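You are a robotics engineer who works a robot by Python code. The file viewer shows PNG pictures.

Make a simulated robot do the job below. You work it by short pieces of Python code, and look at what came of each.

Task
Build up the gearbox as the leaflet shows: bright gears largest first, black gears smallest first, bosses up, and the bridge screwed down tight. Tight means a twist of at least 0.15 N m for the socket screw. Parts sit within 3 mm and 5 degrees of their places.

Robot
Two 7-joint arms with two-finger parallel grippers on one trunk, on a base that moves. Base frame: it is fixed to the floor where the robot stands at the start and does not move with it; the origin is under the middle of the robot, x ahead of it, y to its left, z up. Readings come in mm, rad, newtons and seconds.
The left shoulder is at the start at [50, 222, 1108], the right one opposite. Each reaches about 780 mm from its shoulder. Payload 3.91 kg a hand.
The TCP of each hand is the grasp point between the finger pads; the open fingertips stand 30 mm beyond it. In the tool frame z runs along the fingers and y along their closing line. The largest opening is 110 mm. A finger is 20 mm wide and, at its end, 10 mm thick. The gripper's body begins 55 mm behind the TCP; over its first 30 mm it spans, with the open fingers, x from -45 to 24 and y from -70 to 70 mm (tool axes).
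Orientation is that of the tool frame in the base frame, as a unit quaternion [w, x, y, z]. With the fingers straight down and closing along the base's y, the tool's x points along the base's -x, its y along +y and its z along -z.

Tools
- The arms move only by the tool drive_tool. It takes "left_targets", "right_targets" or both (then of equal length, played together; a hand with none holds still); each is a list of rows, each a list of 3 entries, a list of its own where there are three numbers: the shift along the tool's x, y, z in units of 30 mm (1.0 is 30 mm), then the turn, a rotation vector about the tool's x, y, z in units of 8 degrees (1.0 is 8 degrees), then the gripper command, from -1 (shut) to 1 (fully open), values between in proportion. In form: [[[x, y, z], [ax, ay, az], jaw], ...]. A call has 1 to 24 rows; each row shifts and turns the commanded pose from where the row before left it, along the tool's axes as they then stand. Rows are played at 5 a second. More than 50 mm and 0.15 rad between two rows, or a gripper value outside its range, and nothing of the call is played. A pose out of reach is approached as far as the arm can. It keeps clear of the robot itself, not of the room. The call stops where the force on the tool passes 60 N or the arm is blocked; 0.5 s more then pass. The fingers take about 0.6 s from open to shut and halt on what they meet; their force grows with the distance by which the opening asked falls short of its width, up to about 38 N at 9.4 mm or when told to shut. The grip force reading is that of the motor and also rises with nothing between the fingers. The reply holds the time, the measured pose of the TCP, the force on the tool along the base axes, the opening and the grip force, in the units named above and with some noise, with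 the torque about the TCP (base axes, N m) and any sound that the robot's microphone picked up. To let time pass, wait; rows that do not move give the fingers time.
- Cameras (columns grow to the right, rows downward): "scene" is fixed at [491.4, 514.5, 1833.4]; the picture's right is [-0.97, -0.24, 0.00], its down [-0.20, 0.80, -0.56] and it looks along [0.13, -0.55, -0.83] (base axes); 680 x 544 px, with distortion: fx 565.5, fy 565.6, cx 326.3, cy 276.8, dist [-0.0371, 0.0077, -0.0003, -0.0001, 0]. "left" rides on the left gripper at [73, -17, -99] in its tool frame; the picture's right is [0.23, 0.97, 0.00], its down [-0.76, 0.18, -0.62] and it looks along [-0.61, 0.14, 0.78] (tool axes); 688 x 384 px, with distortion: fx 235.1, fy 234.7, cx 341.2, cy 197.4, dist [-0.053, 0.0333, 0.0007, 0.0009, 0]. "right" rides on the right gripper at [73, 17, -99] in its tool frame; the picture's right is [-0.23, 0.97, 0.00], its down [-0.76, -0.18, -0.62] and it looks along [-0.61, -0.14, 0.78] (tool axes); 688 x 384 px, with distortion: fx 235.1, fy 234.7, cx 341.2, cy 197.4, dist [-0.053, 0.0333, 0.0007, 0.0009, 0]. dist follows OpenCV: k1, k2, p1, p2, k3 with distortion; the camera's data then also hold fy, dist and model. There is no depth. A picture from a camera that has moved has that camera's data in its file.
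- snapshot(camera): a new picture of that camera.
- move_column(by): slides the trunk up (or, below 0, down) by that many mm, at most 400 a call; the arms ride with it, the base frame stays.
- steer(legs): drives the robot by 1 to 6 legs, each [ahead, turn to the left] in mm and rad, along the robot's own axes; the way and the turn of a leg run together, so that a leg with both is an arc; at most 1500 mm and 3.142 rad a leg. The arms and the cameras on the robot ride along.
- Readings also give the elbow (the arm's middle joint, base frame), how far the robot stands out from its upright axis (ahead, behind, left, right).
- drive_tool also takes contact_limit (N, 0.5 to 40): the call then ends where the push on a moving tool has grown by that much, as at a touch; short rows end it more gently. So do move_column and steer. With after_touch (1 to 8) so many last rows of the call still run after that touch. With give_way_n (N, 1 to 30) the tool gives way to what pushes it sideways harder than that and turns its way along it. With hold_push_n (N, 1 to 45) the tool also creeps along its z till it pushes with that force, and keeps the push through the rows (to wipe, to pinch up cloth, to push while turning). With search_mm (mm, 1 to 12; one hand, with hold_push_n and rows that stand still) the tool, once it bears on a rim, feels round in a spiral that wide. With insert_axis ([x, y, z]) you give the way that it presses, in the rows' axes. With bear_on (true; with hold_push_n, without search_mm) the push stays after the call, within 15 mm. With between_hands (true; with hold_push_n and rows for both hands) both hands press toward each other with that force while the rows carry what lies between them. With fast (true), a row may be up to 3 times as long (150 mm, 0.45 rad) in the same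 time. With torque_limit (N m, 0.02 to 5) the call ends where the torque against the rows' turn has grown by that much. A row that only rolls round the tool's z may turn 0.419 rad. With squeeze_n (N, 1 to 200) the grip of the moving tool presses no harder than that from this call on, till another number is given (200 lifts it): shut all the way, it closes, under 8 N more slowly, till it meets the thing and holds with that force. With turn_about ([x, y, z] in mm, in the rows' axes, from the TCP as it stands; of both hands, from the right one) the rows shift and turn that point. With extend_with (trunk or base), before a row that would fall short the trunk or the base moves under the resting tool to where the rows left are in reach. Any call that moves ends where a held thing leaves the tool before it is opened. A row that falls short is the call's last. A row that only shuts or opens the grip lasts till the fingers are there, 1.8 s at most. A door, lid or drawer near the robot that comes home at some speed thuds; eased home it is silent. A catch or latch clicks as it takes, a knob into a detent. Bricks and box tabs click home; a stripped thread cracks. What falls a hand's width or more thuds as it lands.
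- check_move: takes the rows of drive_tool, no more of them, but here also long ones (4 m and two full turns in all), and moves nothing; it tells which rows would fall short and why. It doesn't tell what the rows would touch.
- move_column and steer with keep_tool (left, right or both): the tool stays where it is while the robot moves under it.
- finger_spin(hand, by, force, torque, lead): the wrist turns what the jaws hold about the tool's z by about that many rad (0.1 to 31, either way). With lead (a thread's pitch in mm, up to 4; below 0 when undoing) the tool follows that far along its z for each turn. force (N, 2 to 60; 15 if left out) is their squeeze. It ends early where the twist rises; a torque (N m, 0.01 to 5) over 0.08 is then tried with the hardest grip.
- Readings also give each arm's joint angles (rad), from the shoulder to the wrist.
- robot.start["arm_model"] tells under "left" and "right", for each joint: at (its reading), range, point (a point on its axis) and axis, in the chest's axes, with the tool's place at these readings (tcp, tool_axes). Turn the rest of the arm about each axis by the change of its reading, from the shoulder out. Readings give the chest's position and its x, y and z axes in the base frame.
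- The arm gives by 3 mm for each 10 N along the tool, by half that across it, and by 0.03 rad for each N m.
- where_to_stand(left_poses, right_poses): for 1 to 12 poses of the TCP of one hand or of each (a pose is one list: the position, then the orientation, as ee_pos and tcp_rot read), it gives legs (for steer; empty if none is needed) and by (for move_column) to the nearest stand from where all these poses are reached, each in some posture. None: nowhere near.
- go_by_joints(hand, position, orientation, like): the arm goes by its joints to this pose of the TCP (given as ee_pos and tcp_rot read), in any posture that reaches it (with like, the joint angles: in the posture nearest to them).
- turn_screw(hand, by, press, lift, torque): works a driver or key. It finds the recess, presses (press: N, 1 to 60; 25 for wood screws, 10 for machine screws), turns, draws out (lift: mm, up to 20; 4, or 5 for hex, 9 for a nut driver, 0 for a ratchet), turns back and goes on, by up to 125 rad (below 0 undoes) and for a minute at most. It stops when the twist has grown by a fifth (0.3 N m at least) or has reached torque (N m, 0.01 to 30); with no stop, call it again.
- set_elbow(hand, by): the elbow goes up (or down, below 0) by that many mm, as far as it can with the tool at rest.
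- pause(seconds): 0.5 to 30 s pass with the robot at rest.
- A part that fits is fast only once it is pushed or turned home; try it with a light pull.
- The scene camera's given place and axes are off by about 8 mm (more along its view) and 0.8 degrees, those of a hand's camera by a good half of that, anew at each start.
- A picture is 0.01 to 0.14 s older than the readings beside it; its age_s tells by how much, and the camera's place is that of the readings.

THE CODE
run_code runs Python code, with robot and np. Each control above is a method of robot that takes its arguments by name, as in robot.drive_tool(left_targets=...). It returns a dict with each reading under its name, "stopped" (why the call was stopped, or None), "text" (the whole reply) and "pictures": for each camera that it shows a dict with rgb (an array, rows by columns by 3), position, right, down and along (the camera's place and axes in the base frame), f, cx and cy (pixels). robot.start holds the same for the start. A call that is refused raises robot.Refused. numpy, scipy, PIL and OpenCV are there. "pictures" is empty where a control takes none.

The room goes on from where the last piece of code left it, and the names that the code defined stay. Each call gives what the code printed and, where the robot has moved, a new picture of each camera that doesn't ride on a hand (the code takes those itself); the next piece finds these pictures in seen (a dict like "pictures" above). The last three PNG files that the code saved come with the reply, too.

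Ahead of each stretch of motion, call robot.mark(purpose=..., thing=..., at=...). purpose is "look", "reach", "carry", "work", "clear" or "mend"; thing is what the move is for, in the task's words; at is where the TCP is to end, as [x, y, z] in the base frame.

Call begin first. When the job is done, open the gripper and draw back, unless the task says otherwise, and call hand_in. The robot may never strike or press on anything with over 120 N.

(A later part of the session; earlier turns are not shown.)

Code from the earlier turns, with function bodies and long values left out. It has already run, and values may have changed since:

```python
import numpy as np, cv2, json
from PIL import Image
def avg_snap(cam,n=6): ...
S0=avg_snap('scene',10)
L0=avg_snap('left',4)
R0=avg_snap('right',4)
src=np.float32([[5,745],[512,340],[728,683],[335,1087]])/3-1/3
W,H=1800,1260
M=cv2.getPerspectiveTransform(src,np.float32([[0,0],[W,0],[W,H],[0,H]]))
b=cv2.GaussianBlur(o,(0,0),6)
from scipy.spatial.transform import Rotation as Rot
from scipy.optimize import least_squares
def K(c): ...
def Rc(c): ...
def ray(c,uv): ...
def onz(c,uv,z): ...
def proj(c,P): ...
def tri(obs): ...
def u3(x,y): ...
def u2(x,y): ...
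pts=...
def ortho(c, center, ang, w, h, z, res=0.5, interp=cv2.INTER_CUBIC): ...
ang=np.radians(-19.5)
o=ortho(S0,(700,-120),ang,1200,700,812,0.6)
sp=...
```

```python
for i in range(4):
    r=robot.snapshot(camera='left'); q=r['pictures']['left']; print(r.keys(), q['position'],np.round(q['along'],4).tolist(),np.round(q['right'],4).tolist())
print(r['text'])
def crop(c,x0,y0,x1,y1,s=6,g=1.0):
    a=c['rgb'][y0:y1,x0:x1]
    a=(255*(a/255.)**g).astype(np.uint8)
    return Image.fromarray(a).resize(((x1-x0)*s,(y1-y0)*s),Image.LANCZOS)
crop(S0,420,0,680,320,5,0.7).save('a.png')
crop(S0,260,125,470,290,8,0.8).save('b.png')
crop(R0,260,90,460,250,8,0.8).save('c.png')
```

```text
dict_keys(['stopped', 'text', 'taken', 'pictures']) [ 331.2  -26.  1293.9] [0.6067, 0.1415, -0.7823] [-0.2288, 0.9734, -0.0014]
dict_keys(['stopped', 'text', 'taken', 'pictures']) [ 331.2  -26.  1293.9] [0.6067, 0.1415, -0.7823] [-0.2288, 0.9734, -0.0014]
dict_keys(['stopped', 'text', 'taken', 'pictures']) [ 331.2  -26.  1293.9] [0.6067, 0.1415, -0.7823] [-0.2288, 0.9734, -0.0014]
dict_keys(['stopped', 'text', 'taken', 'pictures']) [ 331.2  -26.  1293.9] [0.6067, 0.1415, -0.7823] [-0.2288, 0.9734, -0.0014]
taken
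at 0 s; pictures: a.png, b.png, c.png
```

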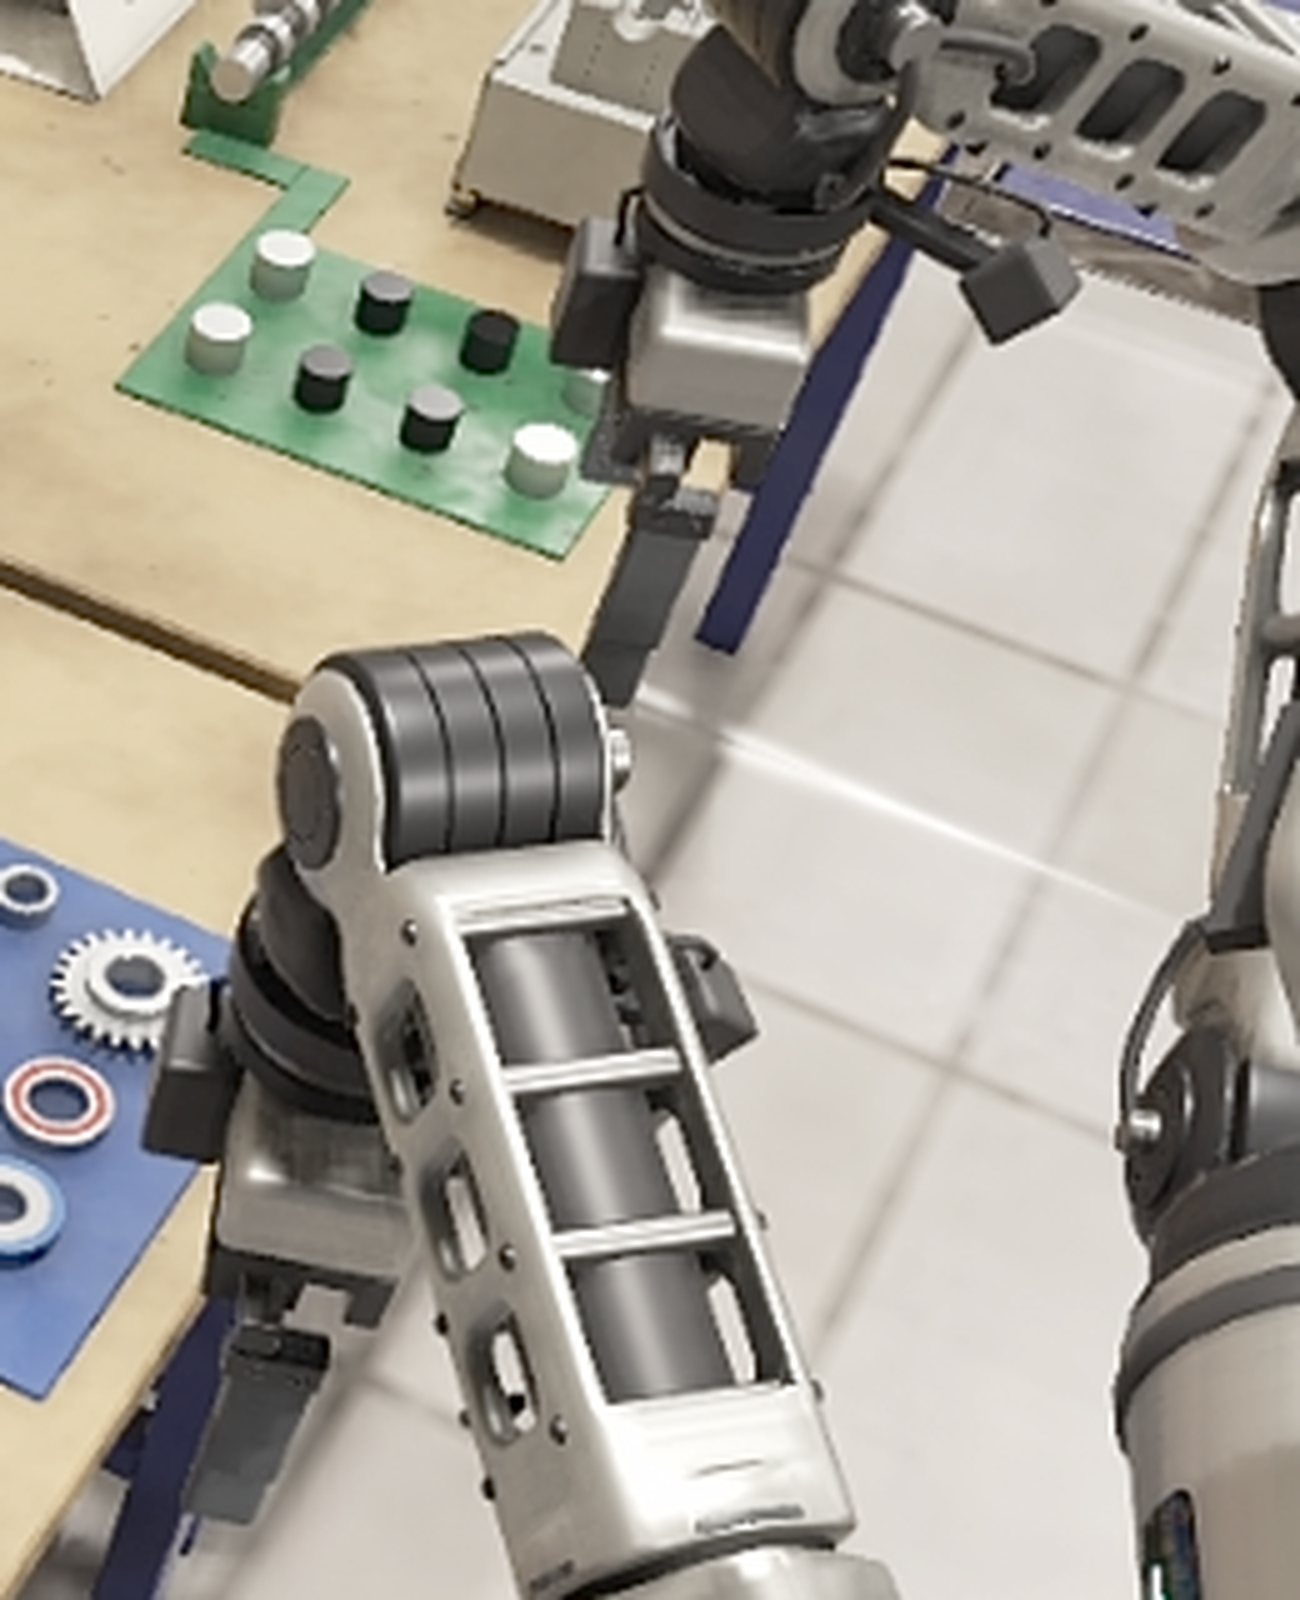

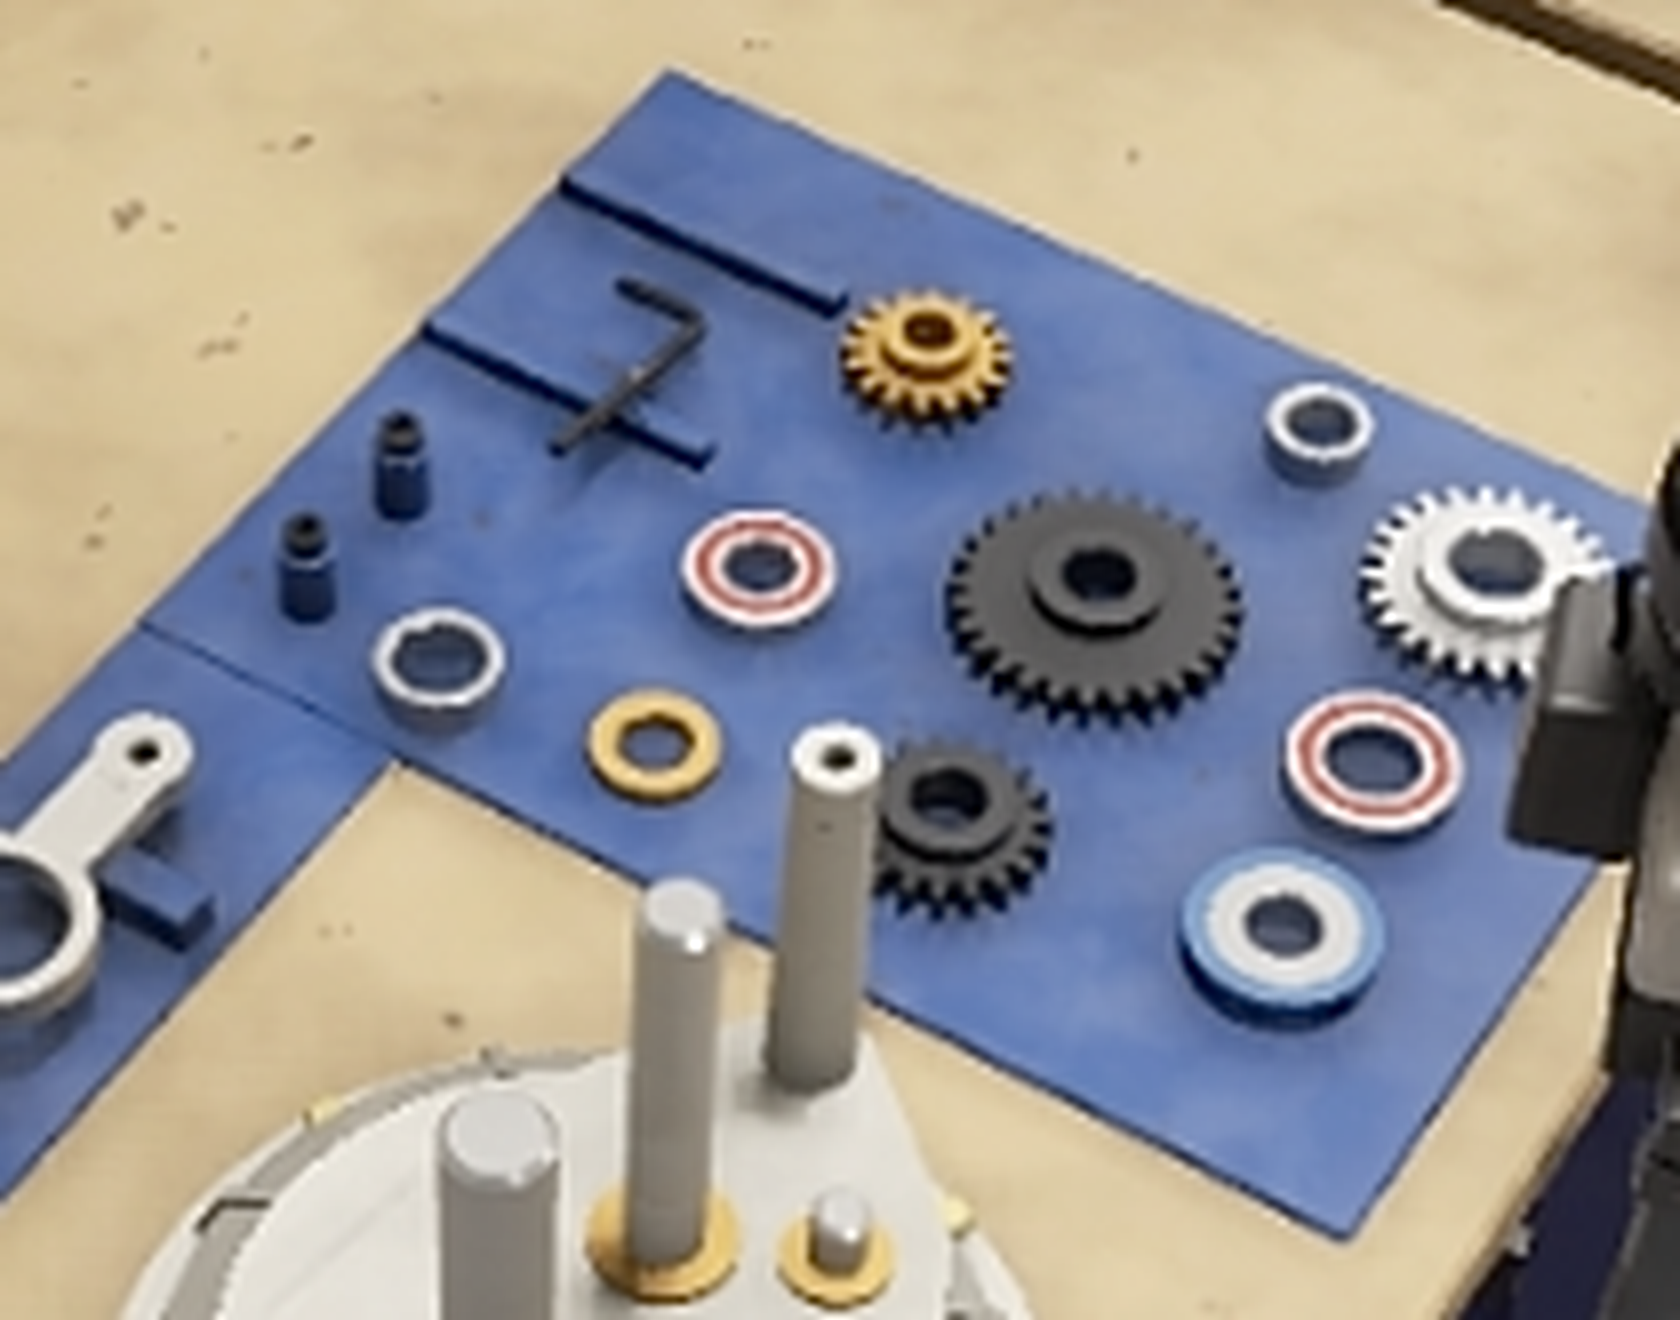

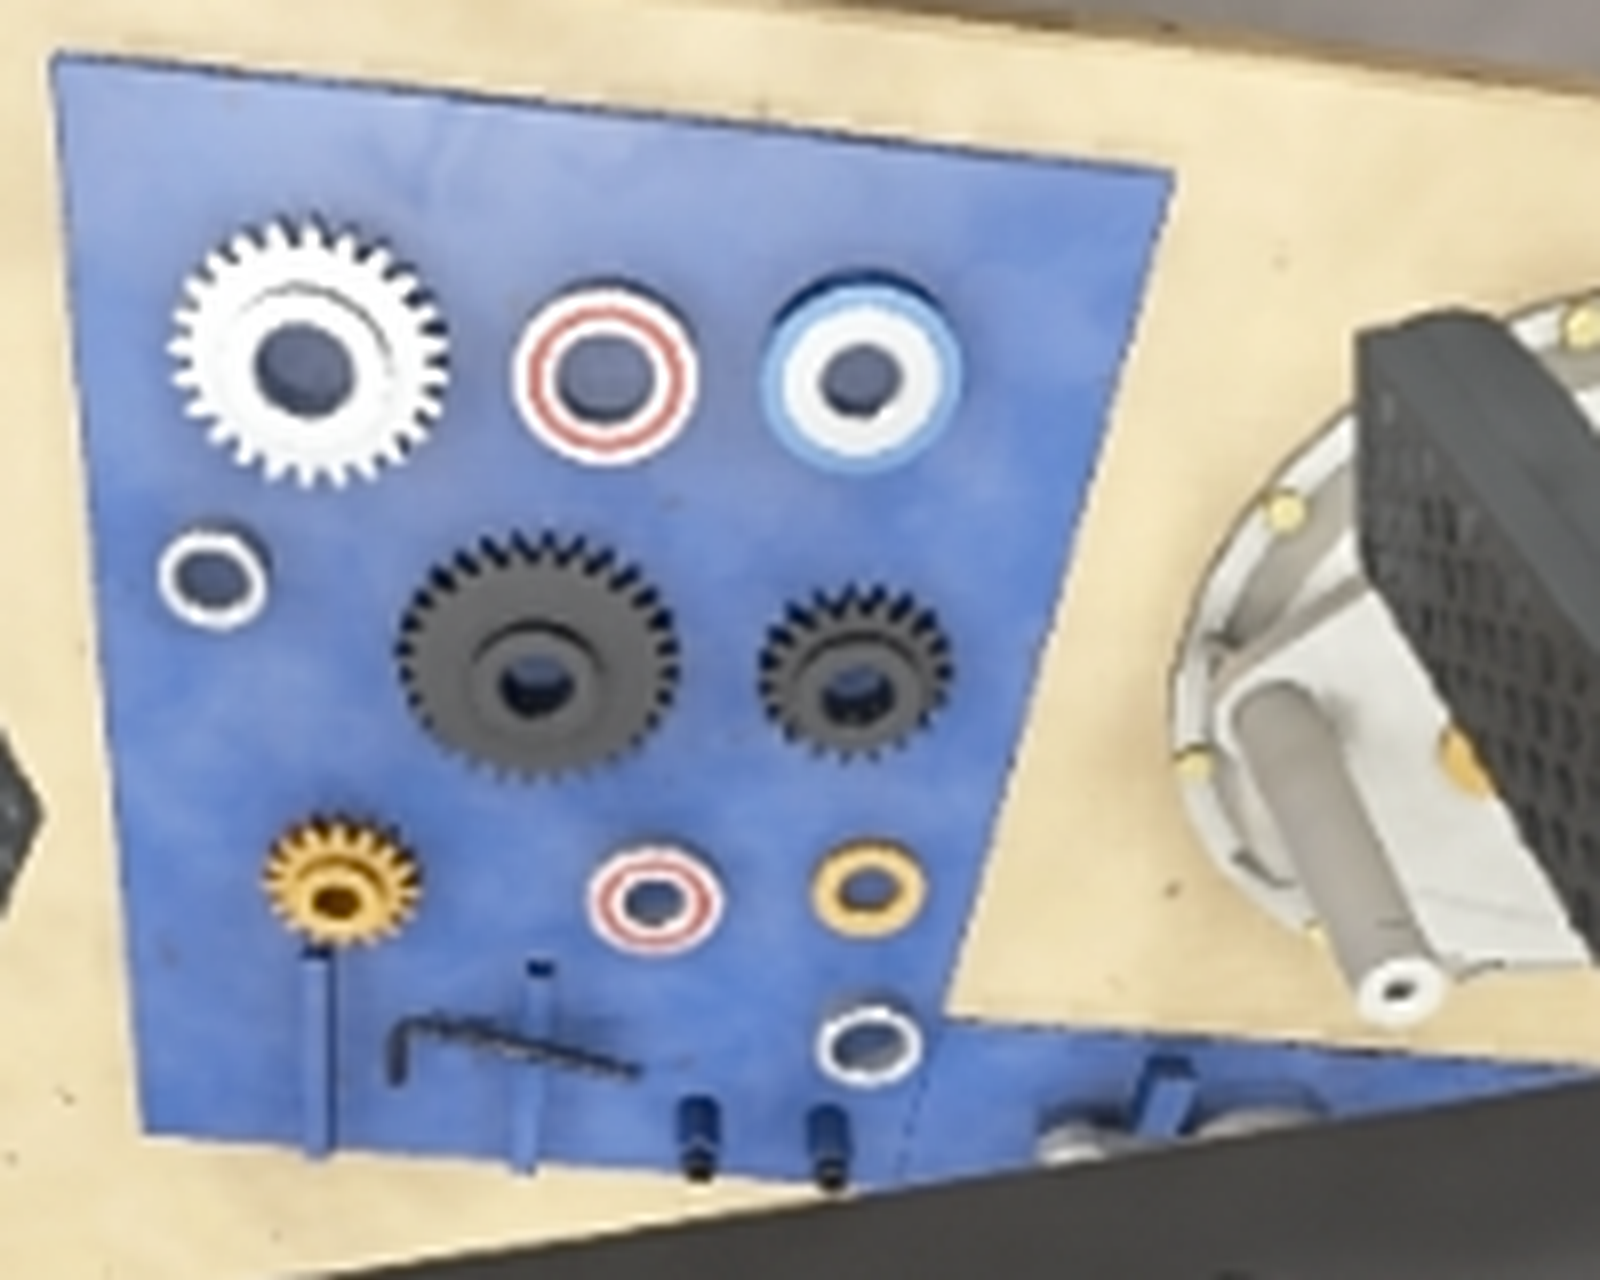

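```python
AM=robot.start['arm_model']
def fk(h,q):
    m=AM[h]; R=np.eye(3); t=np.zeros(3); pts=[]
    for i in range(7):
        p=np.array(m['point'][i]); a=np.array(m['axis'][i]); a=a/np.linalg.norm(a)
        pts.append(R@p+t)
        Ri=Rot.from_rotvec(a*(q[i]-m['at'][i])).as_matrix()
        t=t+R@(p-Ri@p); R=R@Ri
    return R@np.array(m['tcp'])+t, R@np.array(m['tool_axes']).T, np.array(pts)
def ik(h,P,Rt,q0,w=0.02):
    lo,hi=np.array(AM[h]['range']).T
    q0=np.clip(q0,lo+1e-3,hi-1e-3)
    def f(q):
        p,R,_=fk(h,q)
        return np.r_[p-P,200*Rot.from_matrix(R@Rt.T).as_rotvec(),w*(q-q0)]
    s=least_squares(f,q0,bounds=(lo,hi))
    return s.x,np.linalg.norm(s.fun[:6])
A0=np.radians(-20)
ef=np.array([np.cos(A0),np.sin(A0),0]); el=np.array([-np.sin(A0),np.cos(A0),0]); ez=np.array([0,0,1.])
def T2B(f,l,z): return f*ef+l*el+z*ez
def B2T(P): P=np.array(P,float); return np.array([P@ef,P@el,P[2]])
def tool(yaw,tilt):
    # yaw (deg, from table forward) of the camera side; tilt (deg) of the fingers toward that side
    a=A0+np.radians(yaw); t=np.radians(tilt)
    f=np.array([np.cos(a),np.sin(a),0])
    z=-np.cos(t)*ez+np.sin(t)*f; x=np.cos(t)*f+np.sin(t)*ez
    return np.stack([x,np.cross(z,x),z],1)
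def quat(R):
    q=Rot.from_matrix(R).as_quat(); return [float(q[3]),float(q[0]),float(q[1]),float(q[2])]
def q2R(q): return Rot.from_quat([q[1],q[2],q[3],q[0]]).as_matrix()
P0={k:onz(S0,u3(*v),825) for k,v in sp.items()}
for k in P0: print(k,B2T(P0[k]))
for k in ['postL','shaftO','shaftI','postR']: print(k,B2T(tri(pts[k])[0]))
# heights from verticality in the scene picture
for top,bot in [((966,800),(966,921)),((1035,715),(1029,840))]:
    Pt=onz(S0,u3(*top),990)
    s=least_squares(lambda z: proj(S0,[Pt[0],Pt[1],z[0]])-u3(*bot),[860]); print(Pt,s.x,s.fun)
print(np.linalg.norm(np.diff(fk('left',AM['left']['at'])[2],axis=0),axis=1))
Lp=[list(P0[k]+[0,0,15])+quat(tool(0,35)) for k in ['W1','W2','W3','B1','B3','blueL']]+[list(T2B(629,157,z))+quat(tool(0,35)) for z in (890,1040)]+[list(T2B(629,78,z))+quat(tool(0,35)) for z in (890,1040)]
Rp=[list(P0[k]+[0,0,15])+quat(tool(0,35)) for k in ['W4','B4','idler','sleeveA','sleeveB','blueR']]+[list(P0['scr1']+[0,0,50])+quat(tool(0,0))]+[list(T2B(629,157,z))+quat(tool(0,35)) for z in (890,1040)]+[list(T2B(629,240,1020))+quat(tool(0,0))]
print(robot.where_to_stand(left_poses=[[float(x) for x in p] for p in Lp],right_poses=[[float(x) for x in p] for p in Rp])['text'])
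```

```text
W1 [757.51 404.69 825.  ]
W2 [563.35 382.51 825.  ]
W3 [804.64 546.45 825.  ]
W4 [ 559.48 -272.41  825.  ]
B1 [649.44 445.68 825.  ]
B2 [ 646.03 -105.45  825.  ]
B3 [594.46 551.25 825.  ]
B4 [ 657.14 -206.93  825.  ]
idler [ 751.1  -266.22  825.  ]
blueL [690.8  587.93 825.  ]
blueR [ 547.08 -120.2   825.  ]
washL [671.81 522.57 825.  ]
washR [729.39 -76.2  825.  ]
sleeveA [801.2  -70.11 825.  ]
sleeveB [ 630.44 -298.87  825.  ]
redS [ 741.84 -152.86  825.  ]
redL [ 553.66 -187.63  825.  ]
scr1 [ 860.66 -136.75  825.  ]
scr2 [862.14 -88.13 825.  ]
brL [851.97 246.97 825.  ]
brR [852.46   7.08 825.  ]
brO [853.21 159.81 825.  ]
brI [854.38  78.   825.  ]
key [ 809.16 -227.38  825.  ]
postL [629.38 243.3  982.87]
shaftO [628.66 156.82 999.2 ]
shaftI [628.42  77.62 998.22]
postR [629.75   7.66 976.17]
[641.02 -62.98 990.  ] [847.97] [ 0.47 -0.01]
[ 614.59 -136.99  990.  ] [848.72] [0.2  0.01]
[ 64.4   89.23 209.33  94.29 195.81  55.  ]
legs: [[300.0, 0.0], [0.0, -0.262]]
by: 100.0
at 0 s; pictures: scene
```

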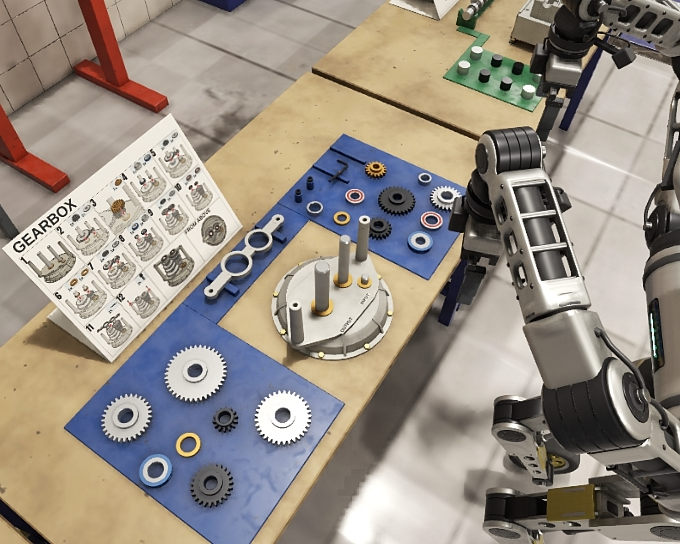

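```python
def overlay(c,curves,s=3,box=None,g=0.8):
    a=(255*(c['rgb']/255.)**g).astype(np.uint8)
    if box is None: box=(0,0,a.shape[1],a.shape[0])
    x0,y0,x1,y1=box
    a=cv2.resize(a[y0:y1,x0:x1],None,fx=s,fy=s,interpolation=cv2.INTER_CUBIC)
    for P,col in curves:
        uv=(proj(c,np.atleast_2d(P))-[x0,y0]+.5)*s-.5
        uv=np.clip(uv,-5000,5000)
        if len(uv)==1: cv2.drawMarker(a,tuple(int(round(v)) for v in uv[0]),col,cv2.MARKER_CROSS,12,1)
        else: cv2.polylines(a,[np.round(uv*16).astype(np.int32)],False,col,1,cv2.LINE_AA,4)
    return Image.fromarray(a)
def circ(P,r,n=73):
    t=np.linspace(0,2*np.pi,n); return np.array(P,float)+r*np.c_[np.cos(t),np.sin(t),0*t]
cur=[(circ((0,0,z),r),col) for z,col in [(800,(255,0,0)),(1000,(0,255,0)),(600,(0,128,255))] for r in (80,120)]
cur+=[(np.array([R0['position']]),(255,0,0)),(np.array([L0['position']]),(255,0,0))]
for h in ['left','right']:
    p=np.array(robot.start[h+'_ee_pos']);R=q2R(robot.start[h+'_tcp_rot'])
    for sy in (55,-55): cur.append((p+np.array([[10,sy,-55],[10,sy,30],[-10,sy,30],[-10,sy,-55]])@R.T,(255,255,0)))
overlay(S0,cur,3,(380,0,680,544),0.7).save('a.png')
def toChest(P,R,stand):
    f,l,zc=stand; o=T2B(f,l,zc); Rb=np.stack([ef,el,ez],1)
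    return Rb.T@(P-o),Rb.T@R
for stand in [(250,117,1110),(250,117,1180),(280,117,1180)]:
    print(stand)
    for h,lst in [('left',[(P0[k]+[0,0,15],tool(0,40),k) for k in ['W2','W3','B3','blueL']]+[(T2B(629,l,z),tool(0,40),'sh') for l in (157,78) for z in (880,1030)]+[(T2B(853,200,850),tool(0,0),'br'),(T2B(629,243,1020),tool(0,0),'pl')]),
                  ('right',[(P0[k]+[0,0,15],tool(0,40),k) for k in ['W4','blueR','idler','sleeveA']]+[(T2B(629,l,z),tool(0,40),'sh') for l in (157,78) for z in (880,1030)]+[(P0['scr1']+[0,0,45],tool(0,0),'scr'),(T2B(629,243,1020),tool(0,0),'pl'),(T2B(629,7,1020),tool(0,0),'pr')])]:
        q=np.array([0.6,0.7,-0.6,1.5,0,1.0,0]) if h=='left' else np.array([0.6,0.7,0.6,1.5,0,1.0,0])
        for P,R,k in lst:
            Pc,Rch=toChest(P,R,stand); qq,e=ik(h,Pc,Rch,q); print(h,k,np.round(e,1),qq,fk(h,qq)[2][3])
```

```text
(250, 117, 1110)
left W2 25.1 [-0.4   0.3   0.17  2.51  0.32 -1.44 -3.  ] [ -42.3   312.63 -268.83]
left W3 0.0 [ 0.67  1.12 -0.76  1.52 -2.14  0.85  0.34] [ 149.86  484.01 -102.22]
left B3 0.0 [-0.13  2.04 -0.79  2.2  -0.28 -0.33 -0.98] [ 79.22 494.17 118.93]
left blueL 0.0 [ 0.43  1.61 -0.88  1.84 -2.04  0.47  0.55] [ 63.46 520.16   1.19]
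left sh 0.0 [ 1.63  0.33 -1.95  2.25  0.73 -1.56 -1.09] [337.52 301.13   8.18]
left sh 0.0 [ 1.5   0.35 -1.25  2.27 -2.15  2.01  1.67] [335.9  306.05 -14.  ]
left sh 0.0 [ 1.67  0.03 -1.94  2.03  0.87 -1.53 -1.02] [347.31 213.42  22.2 ]
left sh 0.0 [ 1.63  0.1  -1.38  2.04 -2.12  1.93  1.78] [347.33 231.64  21.67]
left br 0.0 [ 1.51  0.02 -1.83  0.55 -1.38  1.39  0.52] [347.13 207.81 -21.72]
left pl 0.0 [ 1.56  0.65 -1.21  1.97 -1.43  1.9   1.35] [298.74 386.71   5.36]
right W4 0.0 [-0.58  0.45  0.64  2.4  -2.36  1.29 -0.04] [ -81.11 -363.45 -227.71]
right blueR 42.1 [-0.33  0.89 -0.22  2.51 -2.86  1.29  0.81] [   6.45 -450.04 -187.58]
right idler 0.0 [ 0.19  0.89 -0.14  1.84 -2.42  1.15  0.32] [ 104.53 -451.82 -182.46]
right sleeveA 0.0 [ 0.58  0.49 -0.62  1.78 -2.82  1.39  0.66] [ 210.53 -352.7  -214.92]
right sh 0.0 [ 0.94  0.1  -1.39  2.02 -2.86  1.96  1.49] [ 293.3  -232.53 -172.3 ]
right sh 0.0 [ 1.54  0.07 -1.32  2.04 -2.19  2.01  1.73] [ 348.29 -225.09   -2.89]
right sh 0.0 [ 0.87  0.37 -1.3   2.25 -2.86  1.93  1.41] [ 270.88 -311.12 -179.71]
right sh 0.0 [ 1.5   0.34 -1.25  2.27 -2.15  2.01  1.67] [ 336.28 -304.95  -13.69]
right scr 0.0 [ 1.34  0.37 -1.13  0.7  -1.98  1.62  0.27] [ 328.19 -313.32  -57.43]
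right pl 0.0 [ 1.63 -0.18 -1.29  1.31 -1.59  1.85  1.5 ] [ 338.34 -148.77   21.46]
right pr 0.0 [ 1.45  0.55 -1.08  1.95 -1.51  2.01  1.39] [ 312.24 -362.55  -22.84]
(250, 117, 1180)
left W2 0.0 [ 0.3   1.34 -1.22  2.42 -0.06 -1.07 -1.62] [ 82.45 507.48 -80.81]
left W3 0.0 [ 0.57  1.02 -0.76  1.38 -2.21  0.71  0.31] [ 152.96  468.2  -133.59]
left B3 0.0 [-0.1   1.74 -0.83  2.06 -0.18 -0.38 -1.29] [ 67.01 518.05  33.93]
left blueL 0.0 [-0.2   1.28 -0.2   1.71 -2.18  0.55  0.37] [ 51.41 506.21 -91.13]
left sh 0.0 [ 1.27  0.38 -1.89  2.14  0.43 -1.6  -1.23] [319.12 314.26 -89.79]
left sh 0.0 [ 1.24  0.36 -1.31  2.3  -2.46  2.    1.6 ] [321.49 308.62 -88.27]
left sh 0.0 [ 1.37  0.06 -1.95  1.93  0.59 -1.58 -1.1 ] [340.72 222.79 -66.67]
left sh 0.0 [ 1.39  0.1  -1.45  2.07 -2.38  1.95  1.75] [343.58 232.3  -51.72]
left br 0.1 [ 1.33 -0.17 -1.7   0.14 -1.52  1.33  0.32] [330.9  151.5  -71.16]
left pl 0.0 [ 1.37  0.67 -1.23  2.03 -1.62  1.83  1.33] [291.84 391.39 -43.05]
right W4 0.0 [-0.6   0.34  0.53  2.24 -2.46  1.1  -0.19] [ -91.88 -330.61 -238.98]
right blueR 14.4 [-0.56 -0.4   0.33  2.46 -2.86  1.19 -0.58] [ -81.28 -111.82 -244.08]
right idler 0.0 [ 0.11  0.74 -0.12  1.71 -2.52  1.01  0.21] [  93.7  -421.83 -217.33]
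right sleeveA 0.0 [ 0.54  0.53 -0.76  1.65 -2.86  1.17  0.76] [ 199.17 -360.11 -218.45]
right sh 0.0 [ 0.98  0.15 -1.61  1.92 -2.86  1.76  1.67] [ 296.36 -245.66 -166.57]
right sh 0.0 [ 1.3   0.08 -1.39  2.07 -2.46  2.01  1.68] [ 338.26 -227.36  -76.61]
right sh 0.0 [ 1.01  0.42 -1.64  2.14 -2.86  1.69  1.67] [ 285.44 -326.19 -150.82]
right sh 43.1 [-1.15  2.57  1.22  2.4  -2.12  1.27  1.91] [ 290.17 -368.63   99.34]
right scr 0.0 [ 1.25  0.31 -1.17  0.56 -1.98  1.47  0.21] [ 327.29 -294.91  -82.56]
right pl 0.0 [ 1.45 -0.17 -1.34  1.36 -1.74  1.79  1.5 ] [ 338.68 -153.39  -30.3 ]
right pr 0.0 [ 1.19  0.54 -1.03  2.01 -1.74  2.01  1.34] [ 298.92 -360.7   -88.61]
(280, 117, 1180)
left W2 0.0 [ 0.18  1.38 -1.21  2.48 -0.19 -1.09 -1.55] [ 70.14 510.78 -72.65]
left W3 0.0 [ 0.41  1.08 -0.63  1.52 -2.25  0.72  0.36] [ 124.68  478.46 -133.12]
left B3 0.0 [ 0.03  1.79 -1.05  2.12 -0.41 -0.41 -1.08] [ 58.36 516.53  47.59]
left blueL 0.0 [ 0.19  1.56 -0.86  1.8  -2.45  0.31  0.89] [ 66.4  519.55 -16.79]
left sh 0.0 [ 1.26  0.35 -1.94  2.22  0.41 -1.68 -1.15] [320.62 305.99 -93.32]
left sh 0.0 [ 1.35  0.34 -1.42  2.38 -2.36  2.01  1.79] [330.68 303.72 -59.49]
left sh 0.0 [ 1.39  0.02 -1.99  2.    0.61 -1.64 -1.  ] [341.32 209.52 -62.74]
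left sh 0.0 [ 1.4   0.06 -1.48  2.14 -2.34  2.01  1.86] [344.34 221.07 -48.24]
left br 0.0 [ 1.4   0.11 -1.82  0.76 -1.49  1.27  0.66] [342.83 235.31 -55.17]
left pl 0.0 [ 1.33  0.69 -1.2   2.14 -1.61  1.85  1.42] [286.9 396.5 -49.6]
right W4 0.0 [-0.68  0.25  0.6   2.29 -2.41  1.09 -0.29] [-116.54 -306.18 -232.82]
right blueR 7.9 [-0.7  -0.4   0.29  2.51 -2.86  1.12 -0.57] [-113.24 -111.1  -223.61]
right idler 0.0 [-0.03  0.72 -0.01  1.82 -2.54  1.04  0.2 ] [  63.91 -418.69 -224.03]
right sleeveA 0.0 [ 0.53  0.62 -0.85  1.77 -2.86  1.19  0.88] [ 188.47 -384.07 -208.84]
right sh 0.0 [ 0.47  0.07 -1.26  1.99 -0.21 -1.85 -1.94] [ 189.4  -224.55 -263.73]
right sh 0.0 [ 1.4   0.06 -1.48  2.14 -2.34  2.01  1.86] [ 344.38 -219.97  -48.21]
right sh 0.0 [ 1.04  0.4  -1.74  2.21 -2.86  1.76  1.79] [ 291.78 -320.06 -144.76]
right sh 45.9 [-1.15  2.57  1.24  2.48 -2.1   1.32  1.97] [ 290.05 -368.47   99.87]
right scr 0.0 [ 1.14  0.45 -1.07  0.9  -2.06  1.56  0.35] [ 304.31 -336.38 -106.2 ]
right pl 0.0 [ 1.44 -0.16 -1.34  1.48 -1.73  1.8   1.61] [ 338.8  -155.38  -33.52]
right pr 0.0 [ 1.18  0.57 -1.03  2.12 -1.7   2.01  1.44] [ 294.91 -367.19  -89.39]
at 0 s; pictures: a.png
```

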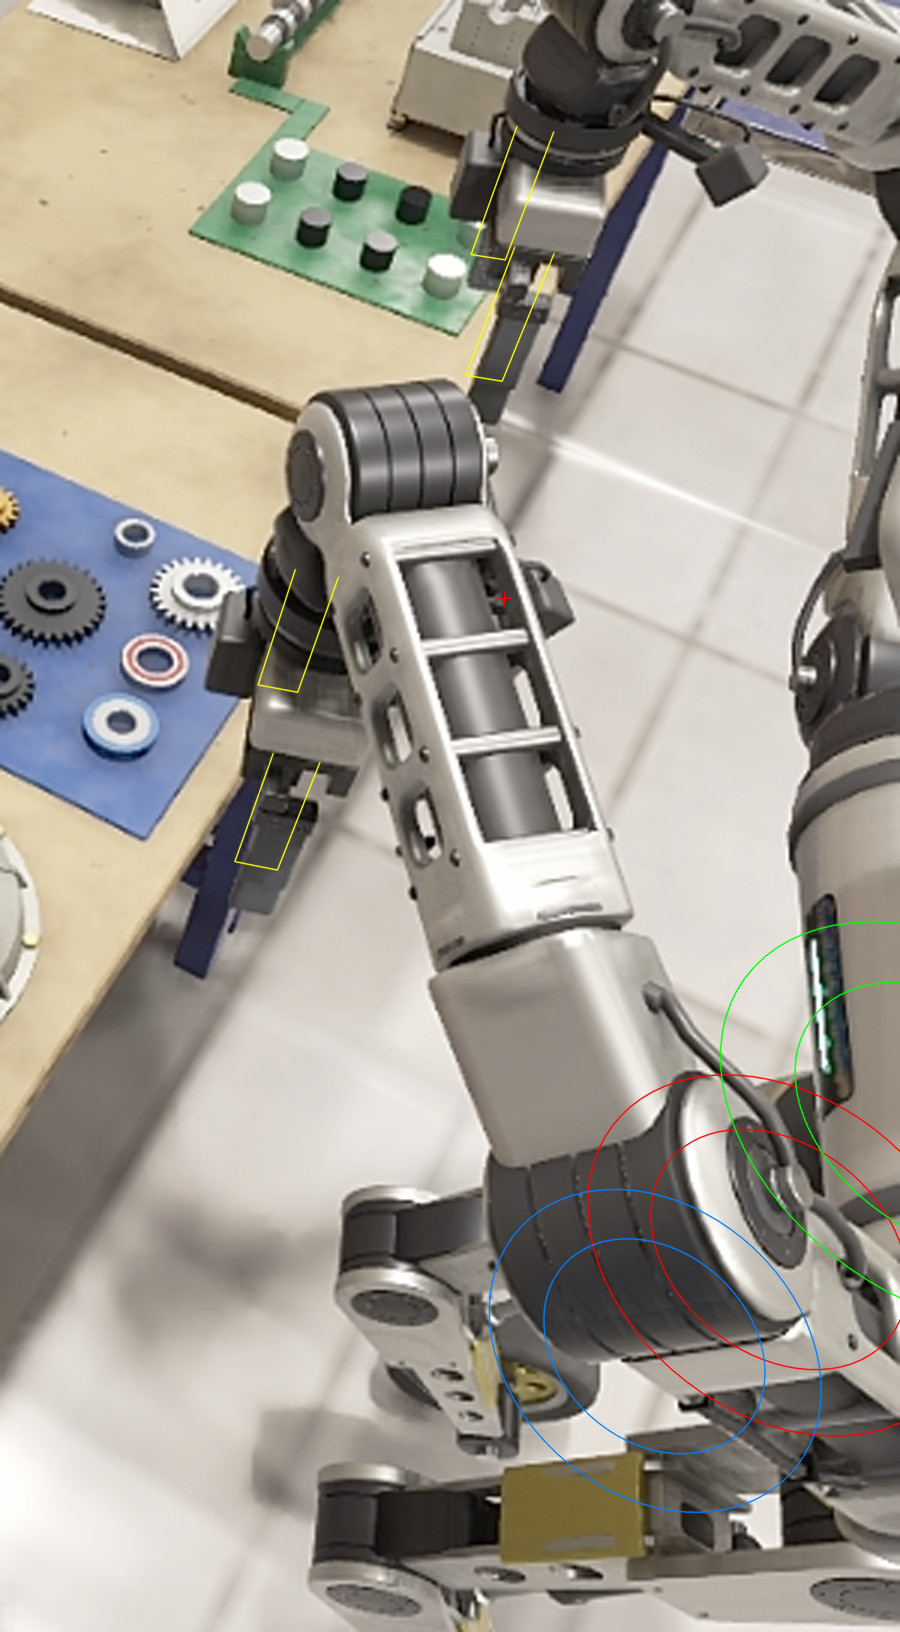

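```python
def fk_fast(h,q): return fk(h,q)
def ik_margin(h,P,Rt,sign,q0=None):
    lo,hi=np.array(AM[h]['range']).T; lo=lo.copy(); hi=hi.copy()
    if sign>0: lo[5]=0
    else: hi[5]=0
    L,H=np.array(AM[h]['range']).T
    if q0 is None: q0=np.array([0.8,0.6,-1.2,1.7,-2.0,1.4,1.0]) if sign>0 else np.array([0.8,0.6,-1.2,1.7,0.8,-1.4,-1.8])
    def f(q):
        p,R,_=fk(h,q)
        m=np.minimum(q-L,H-q)
        return np.r_[p-P,200*Rot.from_matrix(R@Rt.T).as_rotvec(),0.5*np.exp(-m/0.25)]
    s=least_squares(f,np.clip(q0,lo+1e-3,hi-1e-3),bounds=(lo,hi),max_nfev=60)
    q=s.x
    return q,np.linalg.norm(s.fun[:6]),np.minimum(q-L,H-q).min()
import time; t0=time.time()
for stand in [(140,117,1110),(140,117,1200),(190,117,1110),(190,117,1200)]:
    print(stand)
    for sign in (1,-1):
        out=[]
        for P,R,k in [(T2B(615,l,z),tool(0,40),'sh%d_%d'%(l,z)) for l in (157,78) for z in (890,1050)]+[(P0[k]+[-14,5,20],tool(0,40),k) for k in ['W2','W3','blueL']]:
            Pc,Rch=toChest(P,R,stand); q,e,m=ik_margin('left',Pc,Rch,sign)
            print('  ',sign,k,round(e,1),round(m,2),q,fk('left',q)[2][3])
print(time.time()-t0)
```

```text
(140, 117, 1110)
   1 sh157_890 0.0 0.51 [ 1.63  0.38 -1.88  1.95 -2.35  1.35  1.76] [333.12 315.57   9.37]
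   1 sh157_1050 0.0 0.29 [ 1.65  0.41 -1.36  1.94 -2.12  1.71  1.44] [329.97 321.65  26.25]
   1 sh78_890 0.0 0.52 [ 1.54  0.14 -1.79  1.75 -2.34  1.44  1.75] [347.24 243.09 -13.21]
   1 sh78_1050 0.0 0.41 [ 1.82  0.16 -1.55  1.74 -2.01  1.6   1.57] [337.53 249.12  74.61]
   1 W2 0.0 0.18 [ 0.66  1.26 -1.08  2.33 -2.67  1.14  1.21] [123.11 500.21 -79.57]
   1 W3 0.0 0.62 [ 0.88  0.71 -0.57  0.99 -2.25  0.97 -0.02] [ 239.99  409.11 -133.92]
   1 blueL 0.0 0.87 [ 0.62  1.22 -0.74  1.5  -1.99  0.78  0.23] [128.47 497.36 -84.24]
   -1 sh157_890 0.0 0.41 [ 1.21  0.42 -1.44  1.95  0.56 -1.6  -1.69] [312.81 324.94 -96.64]
   -1 sh157_1050 0.0 0.27 [ 1.63  0.4  -1.34  1.94  1.01 -1.73 -1.72] [330.91 320.34  20.61]
   -1 sh78_890 0.0 0.45 [ 1.37  0.16 -1.61  1.75  0.67 -1.56 -1.53] [340.99 248.97 -59.76]
   -1 sh78_1050 0.0 0.39 [ 1.8   0.16 -1.52  1.74  1.11 -1.62 -1.59] [339.41 248.69  67.11]
   -1 W2 0.0 0.18 [ 0.67  1.26 -1.1   2.33  0.47 -1.14 -1.93] [123.78 500.34 -78.48]
   -1 W3 0.0 0.05 [ 1.45  0.88 -1.82  0.99  1.57 -0.55 -2.95] [253.45 438.27 -29.74]
   -1 blueL 0.0 0.17 [ 1.    1.3  -1.25  1.5   1.24 -0.65 -2.84] [136.06 503.7  -48.13]
(140, 117, 1200)
   1 sh157_890 0.0 0.29 [ 1.43  0.34 -1.98  1.83 -2.57  1.27  1.84] [333.1  303.23 -47.5 ]
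   1 sh157_1050 0.0 0.41 [ 1.5   0.43 -1.51  1.99 -2.32  1.6   1.53] [328.52 327.38 -18.05]
   1 sh78_890 0.0 0.27 [ 1.28  0.12 -1.81  1.62 -2.59  1.38  1.73] [334.31 238.96 -88.63]
   1 sh78_1050 0.0 0.43 [ 1.59  0.16 -1.6   1.78 -2.26  1.58  1.63] [346.98 249.53   4.39]
   1 W2 5.5 0.0 [-0.03  0.89 -0.47  2.13 -2.86  1.07  0.82] [  62.41  447.36 -195.23]
   1 W3 0.0 0.62 [ 0.82  0.58 -0.53  0.73 -2.25  0.76 -0.19] [ 247.92  378.03 -159.72]
   1 blueL 0.0 0.76 [ 0.43  1.02 -0.58  1.32 -2.1   0.67  0.1 ] [ 132.92  470.65 -142.7 ]
   -1 sh157_890 0.0 0.56 [ 1.02  0.41 -1.51  1.83  0.35 -1.45 -1.68] [ 290.21  321.14 -146.54]
   -1 sh157_1050 0.0 0.32 [ 1.37  0.41 -1.38  1.99  0.74 -1.69 -1.7 ] [325.68 323.29 -52.39]
   -1 sh78_890 0.0 0.53 [ 1.1   0.15 -1.6   1.62  0.4  -1.47 -1.58] [ 314.57  245.59 -135.72]
   -1 sh78_1050 0.0 0.45 [ 1.61  0.16 -1.63  1.78  0.9  -1.56 -1.5 ] [346.83 249.08  11.54]
   -1 W2 0.0 0.38 [ 0.42  1.13 -1.07  2.13  0.21 -1.   -1.89] [ 116.59  483.76 -126.96]
   -1 W3 6.2 0.0 [ 1.23  0.75 -1.75  0.79  1.57 -0.4  -3.  ] [265.96 411.39 -80.82]
   -1 blueL 0.0 0.16 [ 0.83  1.17 -1.25  1.32  1.18 -0.46 -2.84] [153.32 488.35 -86.34]
(190, 117, 1110)
   1 sh157_890 0.0 0.39 [ 1.53  0.4  -1.8   2.12 -2.42  1.53  1.82] [330.78 321.47 -16.56]
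   1 sh157_1050 0.0 0.29 [ 1.78  0.43 -1.46  2.11 -2.    1.71  1.63] [322.76 326.92  60.03]
   1 sh78_890 0.0 0.44 [ 1.53  0.13 -1.79  1.91 -2.36  1.57  1.87] [347.23 240.42 -16.88]
   1 sh78_1050 0.0 0.39 [ 1.91  0.15 -1.58  1.9  -1.93  1.62  1.74] [330.36 248.12  98.44]
   1 W2 0.0 0.02 [ 0.04  1.25 -0.53  2.49 -2.77  1.21  1.14] [  71.32  501.69 -101.95]
   1 W3 0.0 0.66 [ 0.72  0.9  -0.59  1.3  -2.21  0.97  0.15] [ 189.96  448.27 -135.16]
   1 blueL 0.0 0.82 [ 0.61  1.44 -0.91  1.69 -1.97  0.62  0.39] [ 90.75 515.36 -36.94]
   -1 sh157_890 0.0 0.32 [ 1.26  0.43 -1.55  2.12  0.57 -1.69 -1.52] [315.44 328.11 -85.37]
   -1 sh157_1050 0.0 0.32 [ 1.8   0.43 -1.48  2.11  1.15 -1.69 -1.5 ] [321.1  327.38  66.38]
   -1 sh78_890 0.0 0.43 [ 1.52  0.13 -1.78  1.91  0.77 -1.57 -1.28] [347.   240.95 -20.05]
   -1 sh78_1050 0.0 0.39 [ 1.91  0.15 -1.58  1.9   1.21 -1.62 -1.4 ] [330.14 247.98  99.11]
   -1 W2 0.0 0.02 [ 0.64  1.38 -1.19  2.49  0.35 -1.14 -1.79] [ 99.87 511.22 -54.28]
   -1 W3 0.0 0.19 [ 1.08  1.06 -1.23  1.3   1.16 -0.74 -2.82] [196.29 472.15 -71.33]
   -1 blueL 0.0 0.28 [ 0.93  1.46 -1.27  1.69  1.18 -0.58 -2.72] [ 94.53 515.99 -25.84]
(190, 117, 1200)
   1 sh157_890 0.0 0.27 [ 1.48  0.31 -2.08  1.99 -2.59  1.36  2.01] [336.81 296.02 -35.4 ]
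   1 sh157_1050 0.0 0.32 [ 1.54  0.43 -1.56  2.16 -2.29  1.68  1.68] [328.94 327.53  -8.07]
   1 sh78_890 0.0 0.29 [ 1.34  0.1  -1.92  1.78 -2.57  1.47  1.91] [338.8  232.76 -73.83]
   1 sh78_1050 0.0 0.35 [ 1.62  0.15 -1.63  1.94 -2.22  1.66  1.79] [346.99 245.7   14.48]
   1 W2 11.1 0.0 [-0.4   0.36  0.05  2.26 -2.86  1.15  0.18] [ -40.95  327.45 -263.85]
   1 W3 0.0 0.6 [ 0.61  0.76 -0.54  1.11 -2.26  0.78  0.03] [ 191.51  420.67 -171.9 ]
   1 blueL 0.0 0.74 [ 0.34  1.25 -0.75  1.52 -2.12  0.51  0.35] [ 99.97 500.15 -95.99]
   -1 sh157_890 0.0 0.45 [ 1.03  0.43 -1.6   1.99  0.31 -1.55 -1.55] [ 288.24  327.58 -145.26]
   -1 sh157_1050 0.0 0.31 [ 1.53  0.43 -1.55  2.16  0.85 -1.69 -1.47] [328.88 327.33 -11.69]
   -1 sh78_890 0.0 0.46 [ 1.19  0.14 -1.76  1.78  0.45 -1.55 -1.37] [ 324.6   244.37 -114.33]
   -1 sh78_1050 0.0 0.45 [ 1.75  0.13 -1.74  1.94  1.01 -1.56 -1.28] [343.5  241.58  49.45]
   -1 W2 0.0 0.24 [ 0.35  1.23 -1.15  2.27  0.06 -1.02 -1.74] [  97.29  496.6  -106.92]
   -1 W3 0.0 0.15 [ 0.96  0.94 -1.3   1.11  1.16 -0.53 -2.85] [ 209.6   451.41 -104.67]
   -1 blueL 0.0 0.28 [ 0.48  1.28 -0.94  1.52  1.02 -0.46 -2.73] [106.47 503.13 -82.78]
18.32302689552307
at 0 s; pictures: none, as the robot has not moved
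```

```python
stand=(150,60,1110)
for h,lst in [('left',[(T2B(615,l,z),tool(0,40),'sh%d_%d'%(l,z)) for l in (157,78) for z in (890,1050)]+[(P0[k]+[-14,5,20],tool(y,40),k) for k,y in [('W1',0),('W2',0),('W3',10),('blueL',0),('B1',0),('B3',0)]]),
              ('right',[(T2B(615,l,z),tool(0,40),'sh%d_%d'%(l,z)) for l in (157,78) for z in (890,1050)]+[(P0[k]+[-14,5,20],tool(y,t),k) for k,y,t in [('idler',0,40),('sleeveB',0,40),('B2',0,40),('blueR',0,40),('blueR',0,15),('W4',0,40),('redL',0,20),('sleeveA',0,20)]])]:
    for P,R,k in lst:
        Pc,Rch=toChest(P,R,stand); q,e,m=ik_margin(h,Pc,Rch,1)
        print(h,k,round(e,1),round(m,2),q,fk(h,q)[2][3])
```

```text
left sh157_890 0.0 0.41 [ 1.51  0.61 -1.77  2.1  -2.45  1.39  1.63] [303.6  377.88 -20.36]
left sh157_1050 0.0 0.27 [ 1.57  0.59 -1.26  2.09 -2.12  1.74  1.36] [307.57 372.47   6.58]
left sh78_890 0.0 0.5 [ 1.58  0.32 -1.83  1.94 -2.37  1.42  1.77] [338.56 297.65  -2.79]
left sh78_1050 0.0 0.3 [ 1.69  0.34 -1.41  1.93 -2.09  1.71  1.5 ] [334.56 302.79  38.68]
left W1 0.0 0.49 [ 0.75  0.87 -0.75  1.51 -2.37  1.03  0.47] [ 198.95  441.01 -137.49]
left W2 0.0 0.21 [ 0.17  1.44 -0.6   2.3  -2.6   0.93  1.11] [ 74.51 515.73 -46.98]
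left W3 0.0 0.64 [ 0.93  0.8  -0.69  0.92 -2.22  0.9   0.12] [ 233.4   426.38 -116.79]
left blueL 0.0 1.09 [ 0.6   1.27 -0.71  1.35 -1.78  0.73 -0.03] [119.64 502.29 -75.27]
left B1 0.0 0.57 [ 0.68  1.35 -0.98  1.9  -2.3   0.79  0.76] [109.52 509.18 -55.36]
left B3 0.0 0.69 [ 0.57  1.66 -1.05  1.82 -1.92  0.42  0.43] [ 52.98 520.14  13.74]
right sh157_890 0.0 0.34 [ 1.54 -0.06 -1.79  1.59 -2.3   1.46  1.77] [ 345.7  -184.95  -12.79]
right sh157_1050 0.0 0.36 [ 1.89 -0.04 -1.61  1.58 -1.95  1.55  1.62] [ 331.99 -191.36   92.3 ]
right sh78_890 0.0 0.51 [ 1.56  0.2  -1.81  1.84 -2.35  1.45  1.78] [ 345.46 -262.69   -7.25]
right sh78_1050 0.0 0.36 [ 1.78  0.23 -1.5   1.83 -2.04  1.65  1.57] [ 337.73 -269.71   62.82]
right idler 0.0 0.48 [ 0.8   0.89 -0.85  1.57 -2.38  1.02  0.58] [ 201.03 -444.99 -128.63]
right sleeveB 0.0 0.47 [ 0.58  1.35 -0.89  2.02 -2.4   0.86  0.87] [ 104.18 -509.3   -60.24]
right B2 0.0 0.3 [ 1.5   0.8  -1.93  2.06 -2.56  1.15  1.59] [ 270.25 -422.22  -21.72]
right blueR 0.0 0.1 [ 1.55  0.92 -2.1   2.42 -2.74  1.31  1.8 ] [ 243.55 -448.73  -14.7 ]
right blueR 0.0 0.3 [ 1.2   0.93 -1.46  2.22 -2.12  1.47  1.29] [ 230.27 -449.74  -68.68]
right W4 0.0 0.21 [ 0.07  1.49 -0.53  2.3  -2.6   0.88  1.13] [  69.52 -518.17  -31.84]
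right redL 0.0 0.26 [ 0.93  1.16 -1.2   2.25 -2.2   1.38  1.08] [ 163.65 -487.63  -74.98]
right sleeveA 0.0 0.7 [ 1.35  0.3  -1.45  0.97 -2.    1.23  0.71] [ 333.53 -291.96  -61.13]
at 0 s; pictures: none, as the robot has not moved
```

```python
DS={'S0':('scene',S0),'L0':('left',L0),'R0':('right',R0)}
ST=dict(robot.start); LOG=[]
def upd(r):
    for k,v in r.items():
        if k!='pictures': ST[k]=v
    LOG.append({k:v for k,v in r.items() if k!='pictures'})
    if r.get('stopped'): print('STOPPED:',r['stopped'])
    return r
def look(h,tag,n=3):
    c=avg_snap(h,n); c['tcp']=(np.array(ST[h+'_ee_pos']),np.array(ST[h+'_tcp_rot'])) if h!='scene' else None
    DS[tag]=(h,c); return c
robot.mark(purpose='reach',thing='stand in front of the gearbox',at=[542,-146,1196])
r=upd(robot.steer(legs=[[165,0],[0,-0.349]]))
print(r['text'])
L1=look('left','L1');R1=look('right','R1')
for c in (L1,R1): print(c['position'],np.round(c['along'],4).tolist())
Image.fromarray(L1['rgb']).resize((1376,768),Image.LANCZOS).save('a.png')
Image.fromarray(R1['rgb']).resize((1376,768),Image.LANCZOS).save('b.png')
```

```text
time_s: 2.8
left_ee_pos: [541.7, -146.9, 1196.2]
left_tcp_rot: [0.001, 0.174, 0.985, 0.0]
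left_contact_force: [0.7, 0.2, 0.6]
left_torque: [0.01, 0.0, 0.02]
left_gripper_width: 109.8
left_grip_force: 0.0
left_joint angles: [2.272, 0.115, -1.625, 1.203, -0.92, 1.834, -1.983]
left_elbow: [506.9, 127.2, 1298.3]
right_ee_pos: [347.5, -429.7, 1230.5]
right_tcp_rot: [0.0, 0.174, 0.985, 0.0]
right_contact_force: [-0.7, -0.8, 0.2]
right_torque: [-0.01, -0.02, 0.01]
right_gripper_width: 110.3
right_grip_force: 0.1
right_joint angles: [-0.068, 2.238, 0.646, 1.642, -0.801, 1.951, -2.662]
right_elbow: [87.0, -449.1, 1303.5]
trunk travel left (down, up): [-350.0, 132.0]
robot x, y, heading: [169.2, 1.3, -0.351]
stands out: [448.0, 293.0, 298.0, 521.0]
chest position: [165.6, -0.3, 1107.6]
chest axes: [[0.9394, -0.3428, 0.0], [0.3428, 0.9394, 0.0002], [-0.0001, -0.0001, 1.0]]
[ 466.9 -137.4 1294.4] [0.6188, -0.0744, -0.7821]
[ 284.  -389.1 1329.3] [0.522, -0.3401, -0.7822]
at 3 s; pictures: scene, a.png, b.png
```

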